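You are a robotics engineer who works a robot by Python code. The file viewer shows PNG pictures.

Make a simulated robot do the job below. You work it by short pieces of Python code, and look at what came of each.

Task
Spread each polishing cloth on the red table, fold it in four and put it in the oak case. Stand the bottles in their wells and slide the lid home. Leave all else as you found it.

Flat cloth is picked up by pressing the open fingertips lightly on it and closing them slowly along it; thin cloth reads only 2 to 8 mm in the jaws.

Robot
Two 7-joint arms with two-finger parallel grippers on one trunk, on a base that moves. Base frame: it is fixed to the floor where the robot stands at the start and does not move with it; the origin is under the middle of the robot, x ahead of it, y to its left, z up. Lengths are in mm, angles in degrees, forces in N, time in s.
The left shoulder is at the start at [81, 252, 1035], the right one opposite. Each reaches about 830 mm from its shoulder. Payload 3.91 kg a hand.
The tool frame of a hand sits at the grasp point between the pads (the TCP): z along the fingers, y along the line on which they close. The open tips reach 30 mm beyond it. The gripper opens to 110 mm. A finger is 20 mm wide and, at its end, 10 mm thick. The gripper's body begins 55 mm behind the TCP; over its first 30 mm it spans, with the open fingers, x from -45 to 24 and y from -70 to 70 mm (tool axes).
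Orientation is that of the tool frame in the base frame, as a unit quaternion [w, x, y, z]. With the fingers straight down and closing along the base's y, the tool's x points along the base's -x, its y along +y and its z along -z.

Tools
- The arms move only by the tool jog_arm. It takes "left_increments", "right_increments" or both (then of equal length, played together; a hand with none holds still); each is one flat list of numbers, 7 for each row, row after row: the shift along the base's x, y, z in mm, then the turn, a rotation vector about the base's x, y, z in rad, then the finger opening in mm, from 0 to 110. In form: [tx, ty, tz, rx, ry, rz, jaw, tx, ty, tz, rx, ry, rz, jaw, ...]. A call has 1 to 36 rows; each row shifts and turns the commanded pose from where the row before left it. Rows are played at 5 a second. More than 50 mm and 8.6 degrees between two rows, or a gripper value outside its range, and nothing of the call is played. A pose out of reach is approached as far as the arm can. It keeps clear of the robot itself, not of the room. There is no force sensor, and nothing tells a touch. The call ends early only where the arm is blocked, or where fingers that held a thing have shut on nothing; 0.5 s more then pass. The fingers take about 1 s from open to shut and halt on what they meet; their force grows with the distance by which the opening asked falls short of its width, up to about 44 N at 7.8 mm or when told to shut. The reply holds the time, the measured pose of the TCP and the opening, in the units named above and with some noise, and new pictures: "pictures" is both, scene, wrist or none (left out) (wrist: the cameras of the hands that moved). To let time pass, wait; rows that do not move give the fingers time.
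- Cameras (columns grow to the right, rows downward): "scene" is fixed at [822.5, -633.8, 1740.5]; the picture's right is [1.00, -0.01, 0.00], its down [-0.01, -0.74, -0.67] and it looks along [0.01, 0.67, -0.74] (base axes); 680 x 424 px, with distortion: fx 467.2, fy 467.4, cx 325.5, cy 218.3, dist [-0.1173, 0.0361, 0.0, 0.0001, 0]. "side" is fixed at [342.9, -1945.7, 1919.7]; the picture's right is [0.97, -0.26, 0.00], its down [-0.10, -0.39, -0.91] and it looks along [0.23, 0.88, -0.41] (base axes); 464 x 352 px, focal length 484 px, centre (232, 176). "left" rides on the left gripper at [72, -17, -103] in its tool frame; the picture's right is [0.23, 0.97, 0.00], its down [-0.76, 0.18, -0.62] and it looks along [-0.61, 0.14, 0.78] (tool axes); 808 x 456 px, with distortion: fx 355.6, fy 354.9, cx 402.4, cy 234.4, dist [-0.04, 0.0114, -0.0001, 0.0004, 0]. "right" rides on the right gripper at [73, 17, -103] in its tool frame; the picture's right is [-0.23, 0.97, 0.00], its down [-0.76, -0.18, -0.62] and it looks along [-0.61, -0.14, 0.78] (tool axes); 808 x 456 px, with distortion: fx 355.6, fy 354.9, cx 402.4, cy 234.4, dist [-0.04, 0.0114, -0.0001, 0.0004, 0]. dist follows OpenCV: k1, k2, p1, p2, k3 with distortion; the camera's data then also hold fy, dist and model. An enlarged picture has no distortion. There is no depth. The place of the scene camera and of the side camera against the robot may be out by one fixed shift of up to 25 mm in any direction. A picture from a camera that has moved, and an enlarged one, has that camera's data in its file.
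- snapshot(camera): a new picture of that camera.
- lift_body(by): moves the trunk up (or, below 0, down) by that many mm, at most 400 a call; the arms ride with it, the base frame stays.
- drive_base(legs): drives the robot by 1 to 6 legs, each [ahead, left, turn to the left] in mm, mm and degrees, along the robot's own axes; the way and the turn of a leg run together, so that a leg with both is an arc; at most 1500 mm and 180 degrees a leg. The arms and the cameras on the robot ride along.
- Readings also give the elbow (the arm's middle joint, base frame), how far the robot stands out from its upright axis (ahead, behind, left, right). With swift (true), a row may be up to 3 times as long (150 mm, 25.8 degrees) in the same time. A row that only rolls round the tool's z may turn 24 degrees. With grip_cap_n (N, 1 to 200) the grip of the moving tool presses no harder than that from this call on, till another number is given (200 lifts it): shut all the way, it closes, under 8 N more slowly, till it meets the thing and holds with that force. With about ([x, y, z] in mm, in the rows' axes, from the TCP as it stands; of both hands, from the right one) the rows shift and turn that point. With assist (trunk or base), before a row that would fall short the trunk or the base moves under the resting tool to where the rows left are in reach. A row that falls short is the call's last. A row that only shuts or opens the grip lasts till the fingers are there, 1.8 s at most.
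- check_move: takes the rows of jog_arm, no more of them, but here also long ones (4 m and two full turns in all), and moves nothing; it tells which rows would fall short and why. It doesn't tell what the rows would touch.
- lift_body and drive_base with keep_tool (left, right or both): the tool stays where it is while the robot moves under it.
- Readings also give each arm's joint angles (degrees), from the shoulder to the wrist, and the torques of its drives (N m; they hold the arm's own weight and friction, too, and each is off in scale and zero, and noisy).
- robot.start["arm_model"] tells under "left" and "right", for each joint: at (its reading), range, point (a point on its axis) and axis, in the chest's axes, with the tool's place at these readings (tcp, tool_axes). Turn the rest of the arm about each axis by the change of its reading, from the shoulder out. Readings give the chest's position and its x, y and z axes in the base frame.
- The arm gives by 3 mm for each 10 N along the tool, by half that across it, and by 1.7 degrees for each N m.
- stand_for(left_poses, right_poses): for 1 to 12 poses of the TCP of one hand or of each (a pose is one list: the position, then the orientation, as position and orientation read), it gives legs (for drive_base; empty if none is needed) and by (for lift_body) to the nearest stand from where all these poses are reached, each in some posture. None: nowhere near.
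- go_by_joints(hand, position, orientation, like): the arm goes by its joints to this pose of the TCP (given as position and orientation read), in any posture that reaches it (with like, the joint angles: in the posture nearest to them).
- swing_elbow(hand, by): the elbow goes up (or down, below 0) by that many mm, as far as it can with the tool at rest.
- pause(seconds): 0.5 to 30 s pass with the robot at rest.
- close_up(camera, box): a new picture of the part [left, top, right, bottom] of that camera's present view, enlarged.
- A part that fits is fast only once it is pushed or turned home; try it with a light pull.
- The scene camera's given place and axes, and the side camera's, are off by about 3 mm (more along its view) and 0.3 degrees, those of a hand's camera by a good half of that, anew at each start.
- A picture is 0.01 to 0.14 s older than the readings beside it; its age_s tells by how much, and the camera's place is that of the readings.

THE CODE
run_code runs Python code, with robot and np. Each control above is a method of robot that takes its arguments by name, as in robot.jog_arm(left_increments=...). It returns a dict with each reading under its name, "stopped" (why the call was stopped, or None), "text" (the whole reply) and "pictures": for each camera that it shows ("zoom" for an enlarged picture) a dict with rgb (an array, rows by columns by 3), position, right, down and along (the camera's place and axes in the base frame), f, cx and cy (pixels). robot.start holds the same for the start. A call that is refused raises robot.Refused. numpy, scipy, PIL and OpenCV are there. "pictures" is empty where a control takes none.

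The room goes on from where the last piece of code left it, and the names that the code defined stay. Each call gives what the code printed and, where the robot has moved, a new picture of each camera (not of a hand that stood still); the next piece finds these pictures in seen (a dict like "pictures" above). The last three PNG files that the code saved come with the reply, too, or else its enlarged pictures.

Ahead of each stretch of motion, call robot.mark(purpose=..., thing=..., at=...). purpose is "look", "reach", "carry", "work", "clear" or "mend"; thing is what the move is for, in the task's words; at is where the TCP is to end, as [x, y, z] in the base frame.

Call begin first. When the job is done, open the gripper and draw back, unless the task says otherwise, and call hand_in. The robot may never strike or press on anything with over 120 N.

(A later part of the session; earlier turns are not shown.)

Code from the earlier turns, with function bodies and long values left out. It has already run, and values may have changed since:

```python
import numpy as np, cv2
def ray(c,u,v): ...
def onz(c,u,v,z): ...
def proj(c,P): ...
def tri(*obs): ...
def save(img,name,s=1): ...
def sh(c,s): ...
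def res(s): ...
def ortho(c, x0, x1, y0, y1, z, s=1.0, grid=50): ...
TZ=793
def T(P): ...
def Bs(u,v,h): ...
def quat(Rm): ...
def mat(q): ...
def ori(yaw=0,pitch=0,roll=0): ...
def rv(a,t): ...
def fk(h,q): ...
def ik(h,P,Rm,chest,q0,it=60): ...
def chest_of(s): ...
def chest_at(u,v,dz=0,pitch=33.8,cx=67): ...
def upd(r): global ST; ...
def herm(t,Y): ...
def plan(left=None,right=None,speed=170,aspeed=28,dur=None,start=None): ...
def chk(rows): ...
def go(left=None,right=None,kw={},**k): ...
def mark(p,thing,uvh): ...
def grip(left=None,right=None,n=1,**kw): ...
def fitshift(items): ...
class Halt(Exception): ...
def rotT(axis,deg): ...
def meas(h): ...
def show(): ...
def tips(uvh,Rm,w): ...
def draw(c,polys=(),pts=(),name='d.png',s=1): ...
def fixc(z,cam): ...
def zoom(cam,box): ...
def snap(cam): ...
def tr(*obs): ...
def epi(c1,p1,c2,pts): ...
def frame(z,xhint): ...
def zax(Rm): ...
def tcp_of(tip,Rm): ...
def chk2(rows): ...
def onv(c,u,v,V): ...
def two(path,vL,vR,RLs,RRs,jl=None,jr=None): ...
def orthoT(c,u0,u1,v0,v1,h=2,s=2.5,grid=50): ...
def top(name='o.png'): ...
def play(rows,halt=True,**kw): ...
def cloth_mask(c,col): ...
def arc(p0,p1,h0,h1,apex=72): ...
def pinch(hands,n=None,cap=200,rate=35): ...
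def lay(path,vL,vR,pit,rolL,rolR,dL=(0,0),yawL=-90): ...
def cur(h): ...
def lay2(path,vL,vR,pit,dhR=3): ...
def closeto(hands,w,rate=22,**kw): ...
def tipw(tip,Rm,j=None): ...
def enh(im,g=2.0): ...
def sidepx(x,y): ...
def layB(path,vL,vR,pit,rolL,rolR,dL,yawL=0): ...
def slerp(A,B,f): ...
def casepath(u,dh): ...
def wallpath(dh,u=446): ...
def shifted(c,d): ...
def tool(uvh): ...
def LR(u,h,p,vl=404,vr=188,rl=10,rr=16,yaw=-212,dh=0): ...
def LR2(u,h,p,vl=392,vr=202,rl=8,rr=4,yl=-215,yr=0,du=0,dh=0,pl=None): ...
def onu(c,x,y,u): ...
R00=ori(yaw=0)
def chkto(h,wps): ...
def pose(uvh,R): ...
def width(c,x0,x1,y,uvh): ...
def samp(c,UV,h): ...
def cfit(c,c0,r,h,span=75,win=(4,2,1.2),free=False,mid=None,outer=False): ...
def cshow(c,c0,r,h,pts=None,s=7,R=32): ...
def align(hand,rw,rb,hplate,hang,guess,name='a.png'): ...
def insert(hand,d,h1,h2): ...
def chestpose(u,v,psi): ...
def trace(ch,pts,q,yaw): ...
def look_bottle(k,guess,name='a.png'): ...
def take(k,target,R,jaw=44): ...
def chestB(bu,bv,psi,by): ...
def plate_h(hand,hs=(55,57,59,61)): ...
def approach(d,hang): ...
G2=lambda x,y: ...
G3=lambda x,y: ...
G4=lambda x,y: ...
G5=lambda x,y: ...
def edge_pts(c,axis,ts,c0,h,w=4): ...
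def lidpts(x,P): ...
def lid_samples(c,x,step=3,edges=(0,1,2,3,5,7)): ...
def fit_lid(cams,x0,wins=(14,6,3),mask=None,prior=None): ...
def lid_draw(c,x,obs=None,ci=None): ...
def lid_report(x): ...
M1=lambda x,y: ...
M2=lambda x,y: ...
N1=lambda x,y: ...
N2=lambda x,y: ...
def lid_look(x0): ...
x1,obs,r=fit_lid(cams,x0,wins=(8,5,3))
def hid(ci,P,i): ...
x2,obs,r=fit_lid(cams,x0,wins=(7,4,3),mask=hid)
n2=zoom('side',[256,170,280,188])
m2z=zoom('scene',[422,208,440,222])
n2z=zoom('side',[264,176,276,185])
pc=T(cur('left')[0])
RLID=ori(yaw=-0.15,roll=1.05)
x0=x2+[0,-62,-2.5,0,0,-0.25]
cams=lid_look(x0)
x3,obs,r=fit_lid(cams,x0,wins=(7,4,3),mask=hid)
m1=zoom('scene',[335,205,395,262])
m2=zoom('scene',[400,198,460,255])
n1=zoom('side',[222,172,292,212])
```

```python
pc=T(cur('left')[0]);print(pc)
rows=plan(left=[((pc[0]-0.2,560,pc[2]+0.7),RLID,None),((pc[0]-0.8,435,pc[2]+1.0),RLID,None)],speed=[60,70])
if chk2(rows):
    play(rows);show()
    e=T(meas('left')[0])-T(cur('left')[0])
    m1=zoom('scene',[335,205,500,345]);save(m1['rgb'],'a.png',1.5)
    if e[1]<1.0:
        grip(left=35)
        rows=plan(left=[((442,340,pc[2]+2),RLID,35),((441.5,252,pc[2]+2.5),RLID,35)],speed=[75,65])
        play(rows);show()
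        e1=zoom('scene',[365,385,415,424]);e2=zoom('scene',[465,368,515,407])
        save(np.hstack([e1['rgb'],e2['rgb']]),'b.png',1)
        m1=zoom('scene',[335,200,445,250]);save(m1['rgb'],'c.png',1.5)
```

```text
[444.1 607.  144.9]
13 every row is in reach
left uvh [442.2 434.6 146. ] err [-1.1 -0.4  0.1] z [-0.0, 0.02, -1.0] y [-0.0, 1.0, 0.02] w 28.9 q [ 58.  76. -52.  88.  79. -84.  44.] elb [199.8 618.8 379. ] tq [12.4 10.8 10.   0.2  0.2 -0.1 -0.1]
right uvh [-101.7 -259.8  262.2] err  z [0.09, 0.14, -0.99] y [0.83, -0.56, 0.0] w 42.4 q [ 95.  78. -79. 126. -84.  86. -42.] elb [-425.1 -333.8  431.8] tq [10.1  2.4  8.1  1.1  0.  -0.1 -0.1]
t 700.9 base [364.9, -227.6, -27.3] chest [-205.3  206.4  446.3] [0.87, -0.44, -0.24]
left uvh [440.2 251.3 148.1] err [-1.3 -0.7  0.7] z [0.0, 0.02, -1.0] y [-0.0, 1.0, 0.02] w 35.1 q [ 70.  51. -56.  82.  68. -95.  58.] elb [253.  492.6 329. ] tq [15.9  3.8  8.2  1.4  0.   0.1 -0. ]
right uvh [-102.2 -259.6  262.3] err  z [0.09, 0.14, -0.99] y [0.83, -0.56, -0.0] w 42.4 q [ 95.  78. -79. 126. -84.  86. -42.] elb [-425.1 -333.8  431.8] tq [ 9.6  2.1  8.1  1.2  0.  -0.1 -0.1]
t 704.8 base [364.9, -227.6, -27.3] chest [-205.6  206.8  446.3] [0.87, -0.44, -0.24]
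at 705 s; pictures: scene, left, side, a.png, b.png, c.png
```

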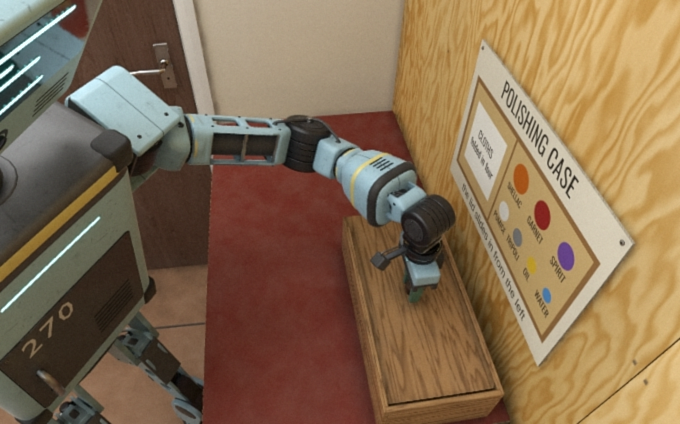

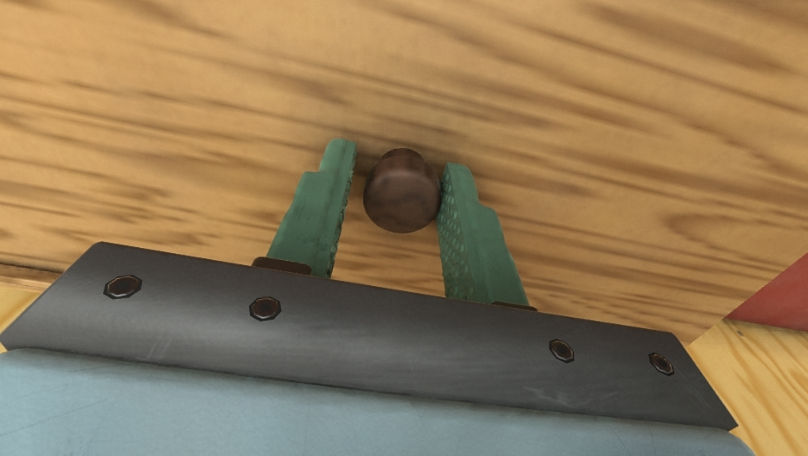

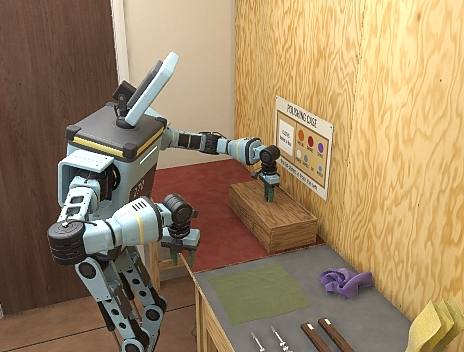

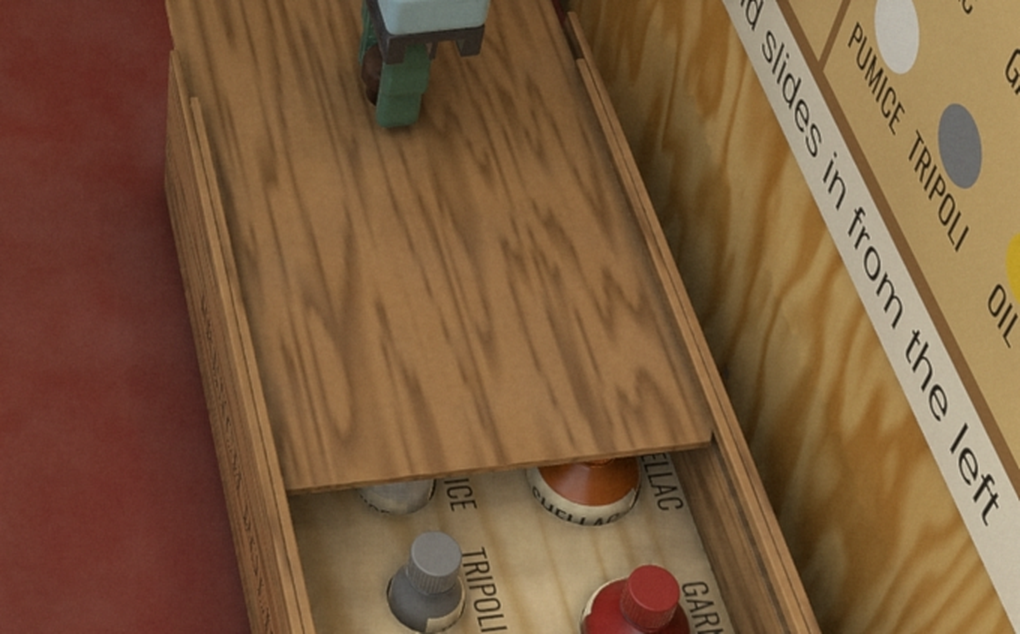

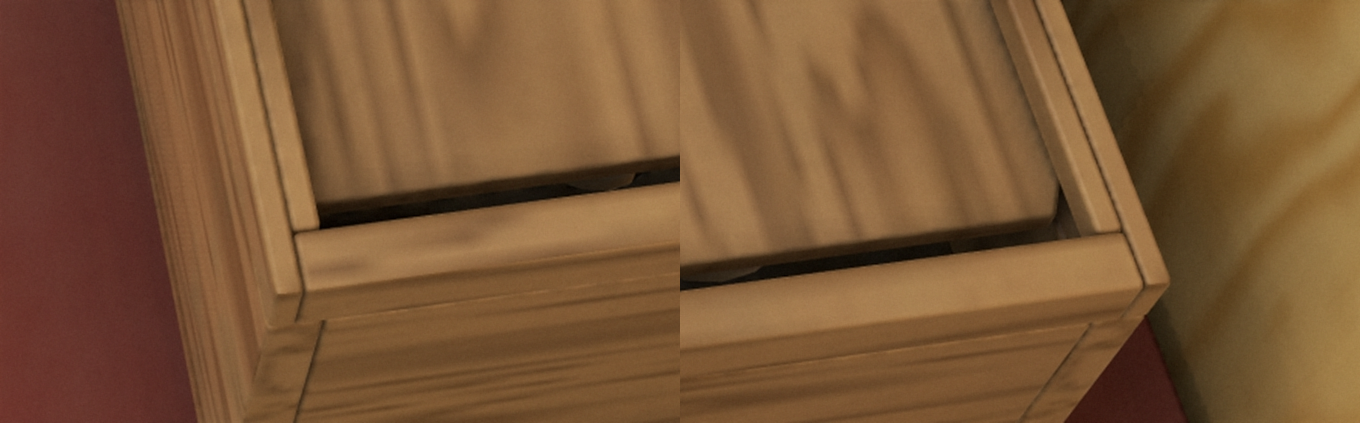

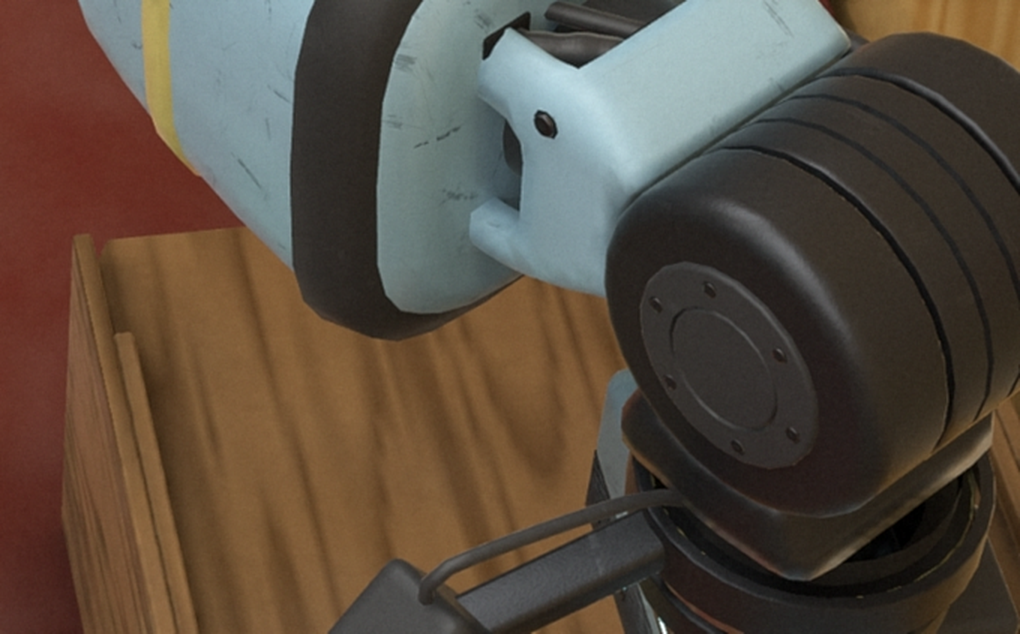

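```python
for nm,c,p,h in [('lid top edge',e1,(450,184),108),('lid bottom edge',e1,(450,196),103),('rail',e1,(450,212),120),('lid top edge',e2,(220,234),108),('lid bottom edge',e2,(220,245),103),('rail',e2,(220,262),120),('f seam',e1,(294,232),120),('b seam',e2,(442,231),120)]:
    print(nm,T(onz(c,*p,TZ+h)).round(1))
gap=T(onz(e1,450,184,TZ+108))[1]-T(onz(e1,450,212,TZ+120))[1];print('gap',gap)
pc=T(cur('left')[0])
if 4<gap<14:
    mark('work','lid (slide it home)',(pc[0],pc[1]-gap,pc[2]))
    play(plan(left=[(pc+[0,-(gap+1.0),0],RLID,35)],speed=10));show()
    e1=zoom('scene',[365,385,415,424]);e2=zoom('scene',[465,368,515,407])
    save(np.hstack([e1['rgb'],e2['rgb']]),'b.png',1)
    m1=zoom('scene',[335,205,375,235]);save(m1['rgb'],'c.png',1.2)
```

```text
lid top edge [371.1  31.  108. ]
lid bottom edge [371.6  30.8 103. ]
rail [367.4  22.4 120. ]
lid top edge [516.  31. 108.]
lid bottom edge [517.2  30.8 103. ]
rail [509.6  22.1 120. ]
f seam [340.8  22.6 120. ]
b seam [550.   22.3 120. ]
gap 8.660887478602387
left uvh [439.6 243.9 147.8] err [-1.9  1.5  0.4] z [-0.0, 0.02, -1.0] y [-0.0, 1.0, 0.02] w 35.6 q [ 71.  49. -56.  81.  68. -95.  58.] elb [254.2 485.6 328.1] tq [16.8  1.8  8.3  1.9  0.3  0.7 -0.1]
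right uvh [-102.3 -259.6  262.3] err  z [0.1, 0.14, -0.99] y [0.83, -0.56, 0.0] w 42.4 q [ 95.  78. -79. 126. -84.  86. -42.] elb [-425.1 -333.8  431.8] tq [ 9.9  1.8  8.2  1.2  0.1 -0.1 -0.1]
t 706.0 base [364.9, -227.5, -27.3] chest [-205.9  207.3  446.3] [0.87, -0.44, -0.23]
at 706 s; pictures: scene, left, side, b.png, c.png
```

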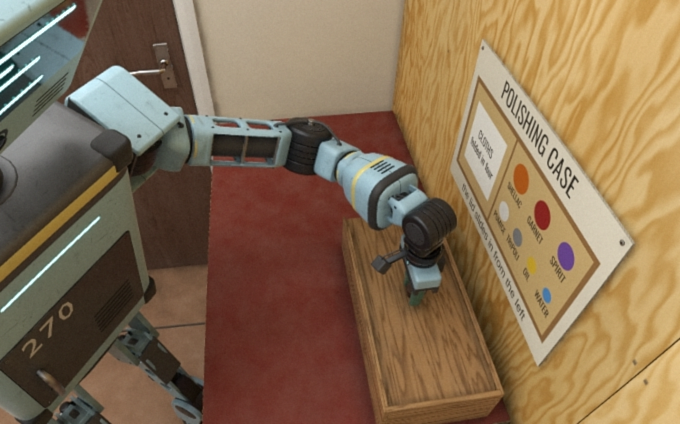

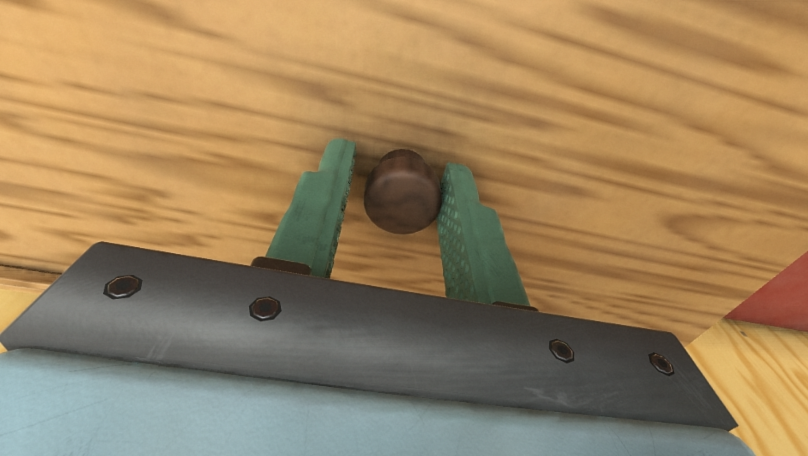

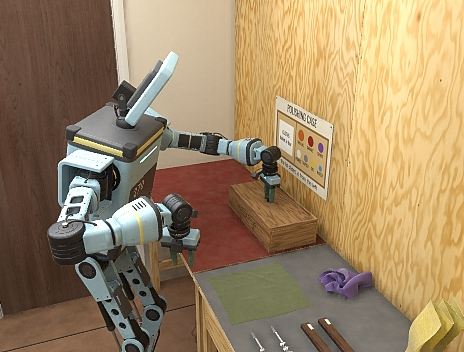

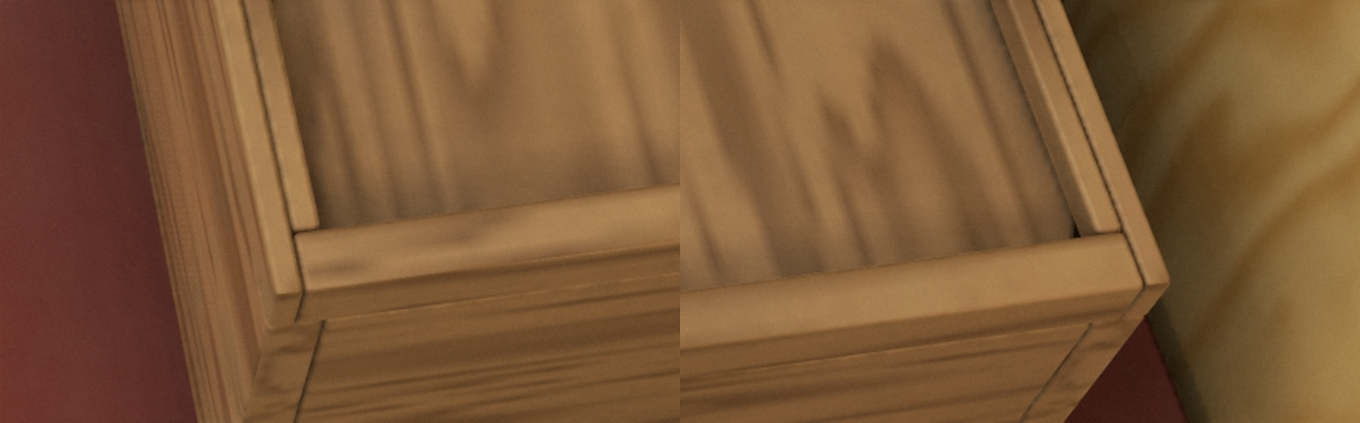

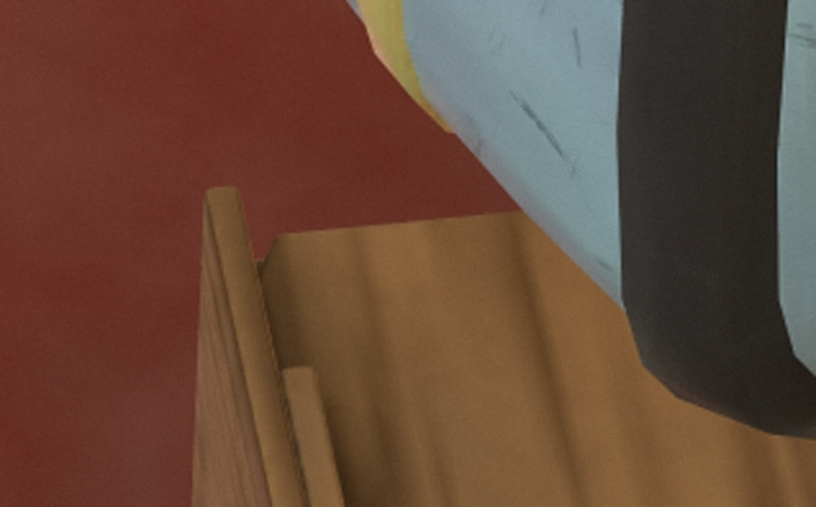

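```python
print('trailing edge',T(onz(m1,400/1.2,223/1.2,TZ+108)).round(1),'case end',T(onz(m1,222/1.2,187/1.2,TZ+120)).round(1))
pc=T(cur('left')[0])
mark('clear','lid',(230,330,300))
rows=plan(left=[(pc+[0,4,0],RLID,60),(pc+[-4,6,70],R00,66),((230,330,300),ori(yaw=-25),70)],dur=[0.6,0.7,1.0],speed=170)
if chk2(rows):play(rows)
show()
cz=zoom('scene',[325,195,515,424]);save(orthoT(cz,315,575,0,500,108,2,grid=50),'a.png')
m1=zoom('scene',[335,205,375,235]);m2=zoom('scene',[408,198,448,228]);save(np.hstack([m1['rgb'],m2['rgb']]),'b.png',1)
n1=zoom('side',[190,165,400,335]);save(n1['rgb'],'c.png',2.2)
```

```text
trailing edge [364.1 472.7 108. ] case end [338.4 471.9 120. ]
14 every row is in reach
left uvh [227.9 329.4 300.7] err [-2.1 -0.6  0.7] z [-0.0, -0.0, -1.0] y [0.42, 0.91, -0.0] w 69.4 q [  70.   79.  -43.  137.   96. -104.   65.] elb [198.9 627.  413. ] tq [ 7.2  5.   7.2 -2.   0.1 -0.2 -0.1]
right uvh [-102.5 -260.2  262.1] err  z [0.1, 0.14, -0.99] y [0.83, -0.56, -0.0] w 42.4 q [ 95.  78. -79. 126. -83.  86. -42.] elb [-425.1 -333.8  431.8] tq [10.1  1.3  8.   1.1  0.   0.  -0.1]
t 709.4 base [364.9, -227.6, -27.3] chest [-205.5  206.1  445.7] [0.87, -0.44, -0.24]
at 709 s; pictures: scene, left, side, a.png, b.png, c.png
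```

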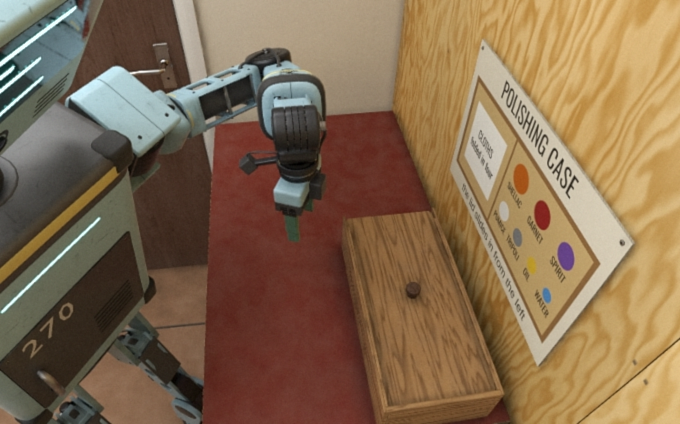

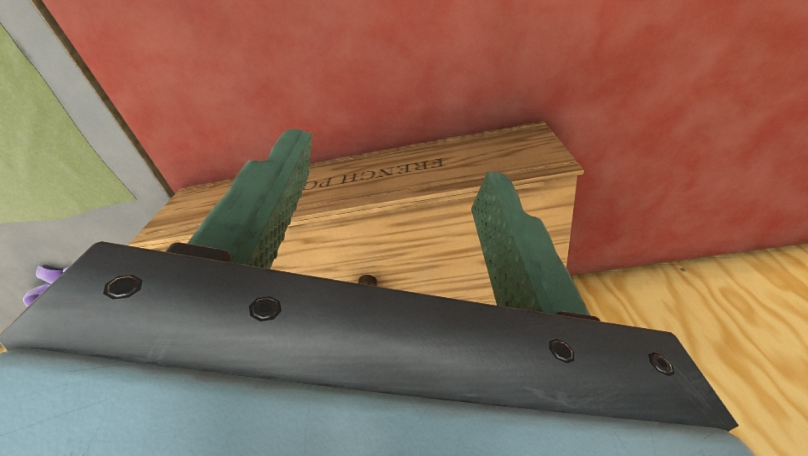

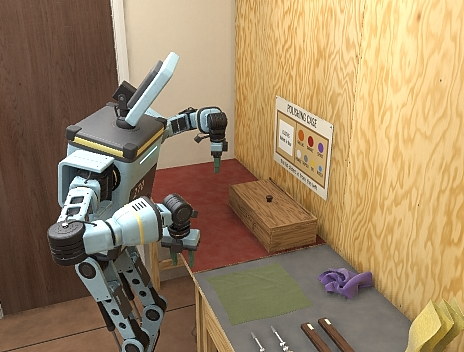

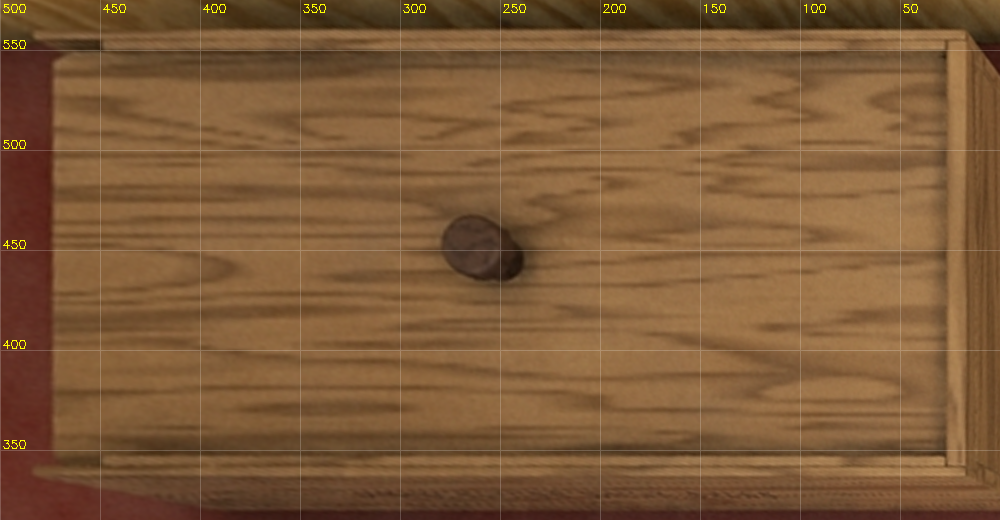

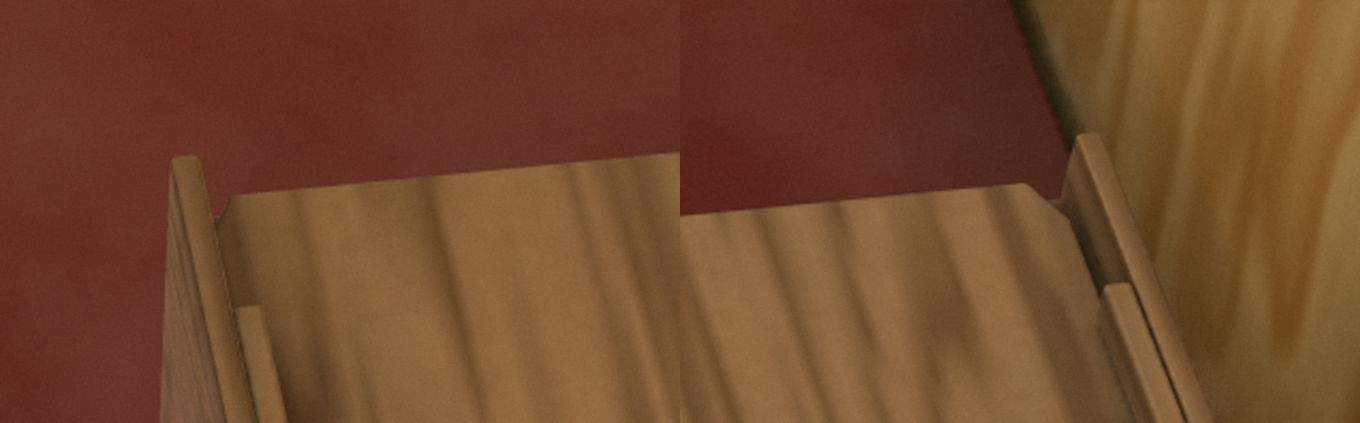

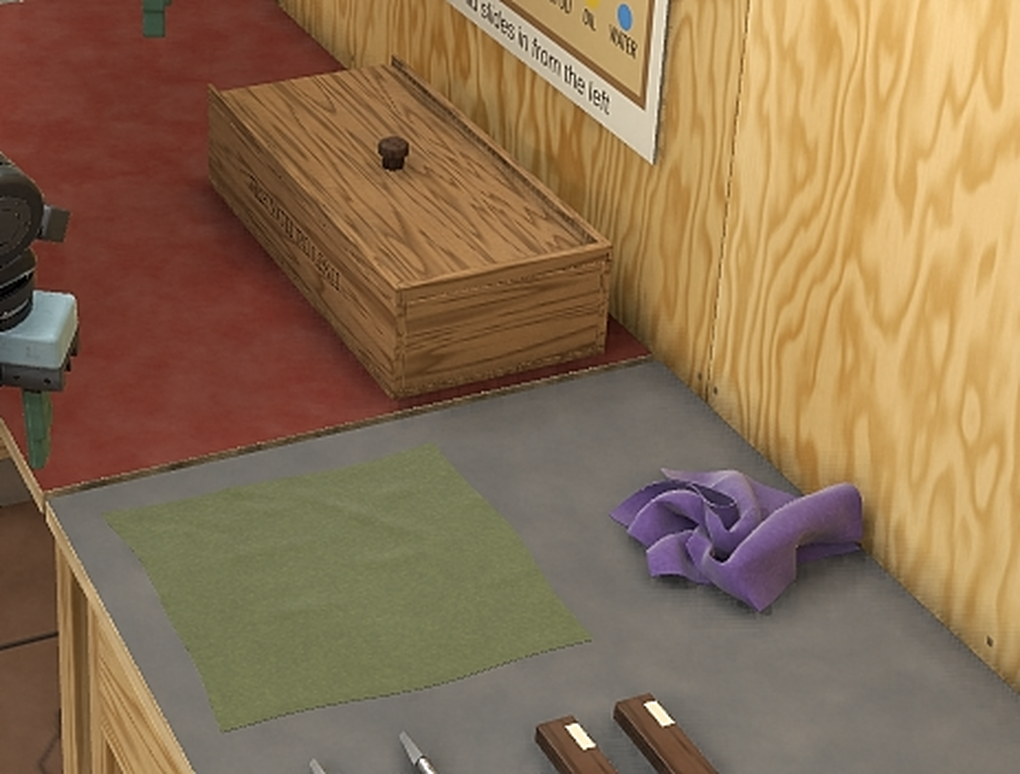

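```python
s0=robot.start['pictures']['side']['rgb'];s1=snap('side')['rgb']
save(np.hstack([s0[140:352,130:464],s1[140:352,130:464]]),'a.png',2)
```

```text
at 709 s; pictures: a.png
```

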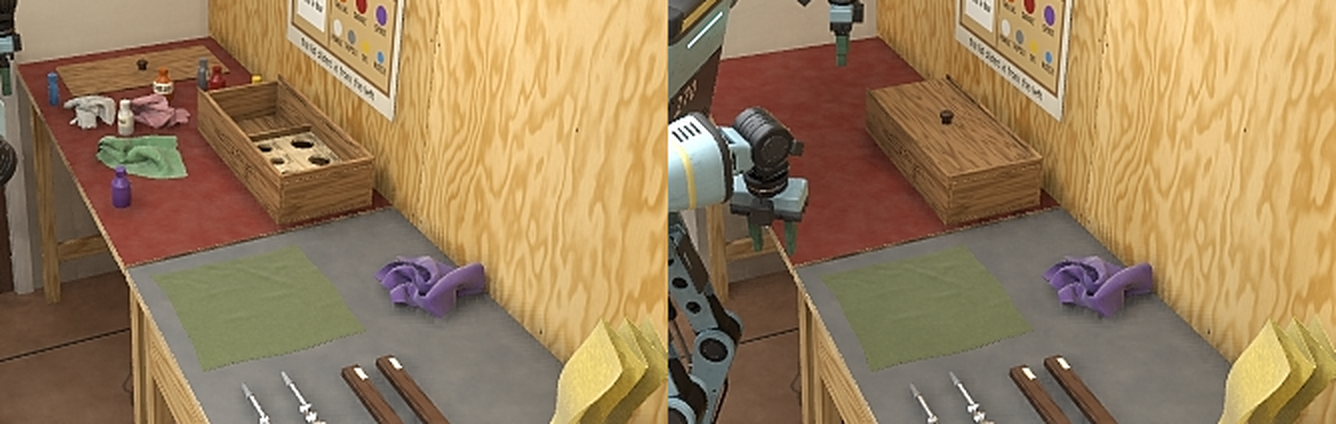

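Request:
hand_in()

```text
Handed in.
```

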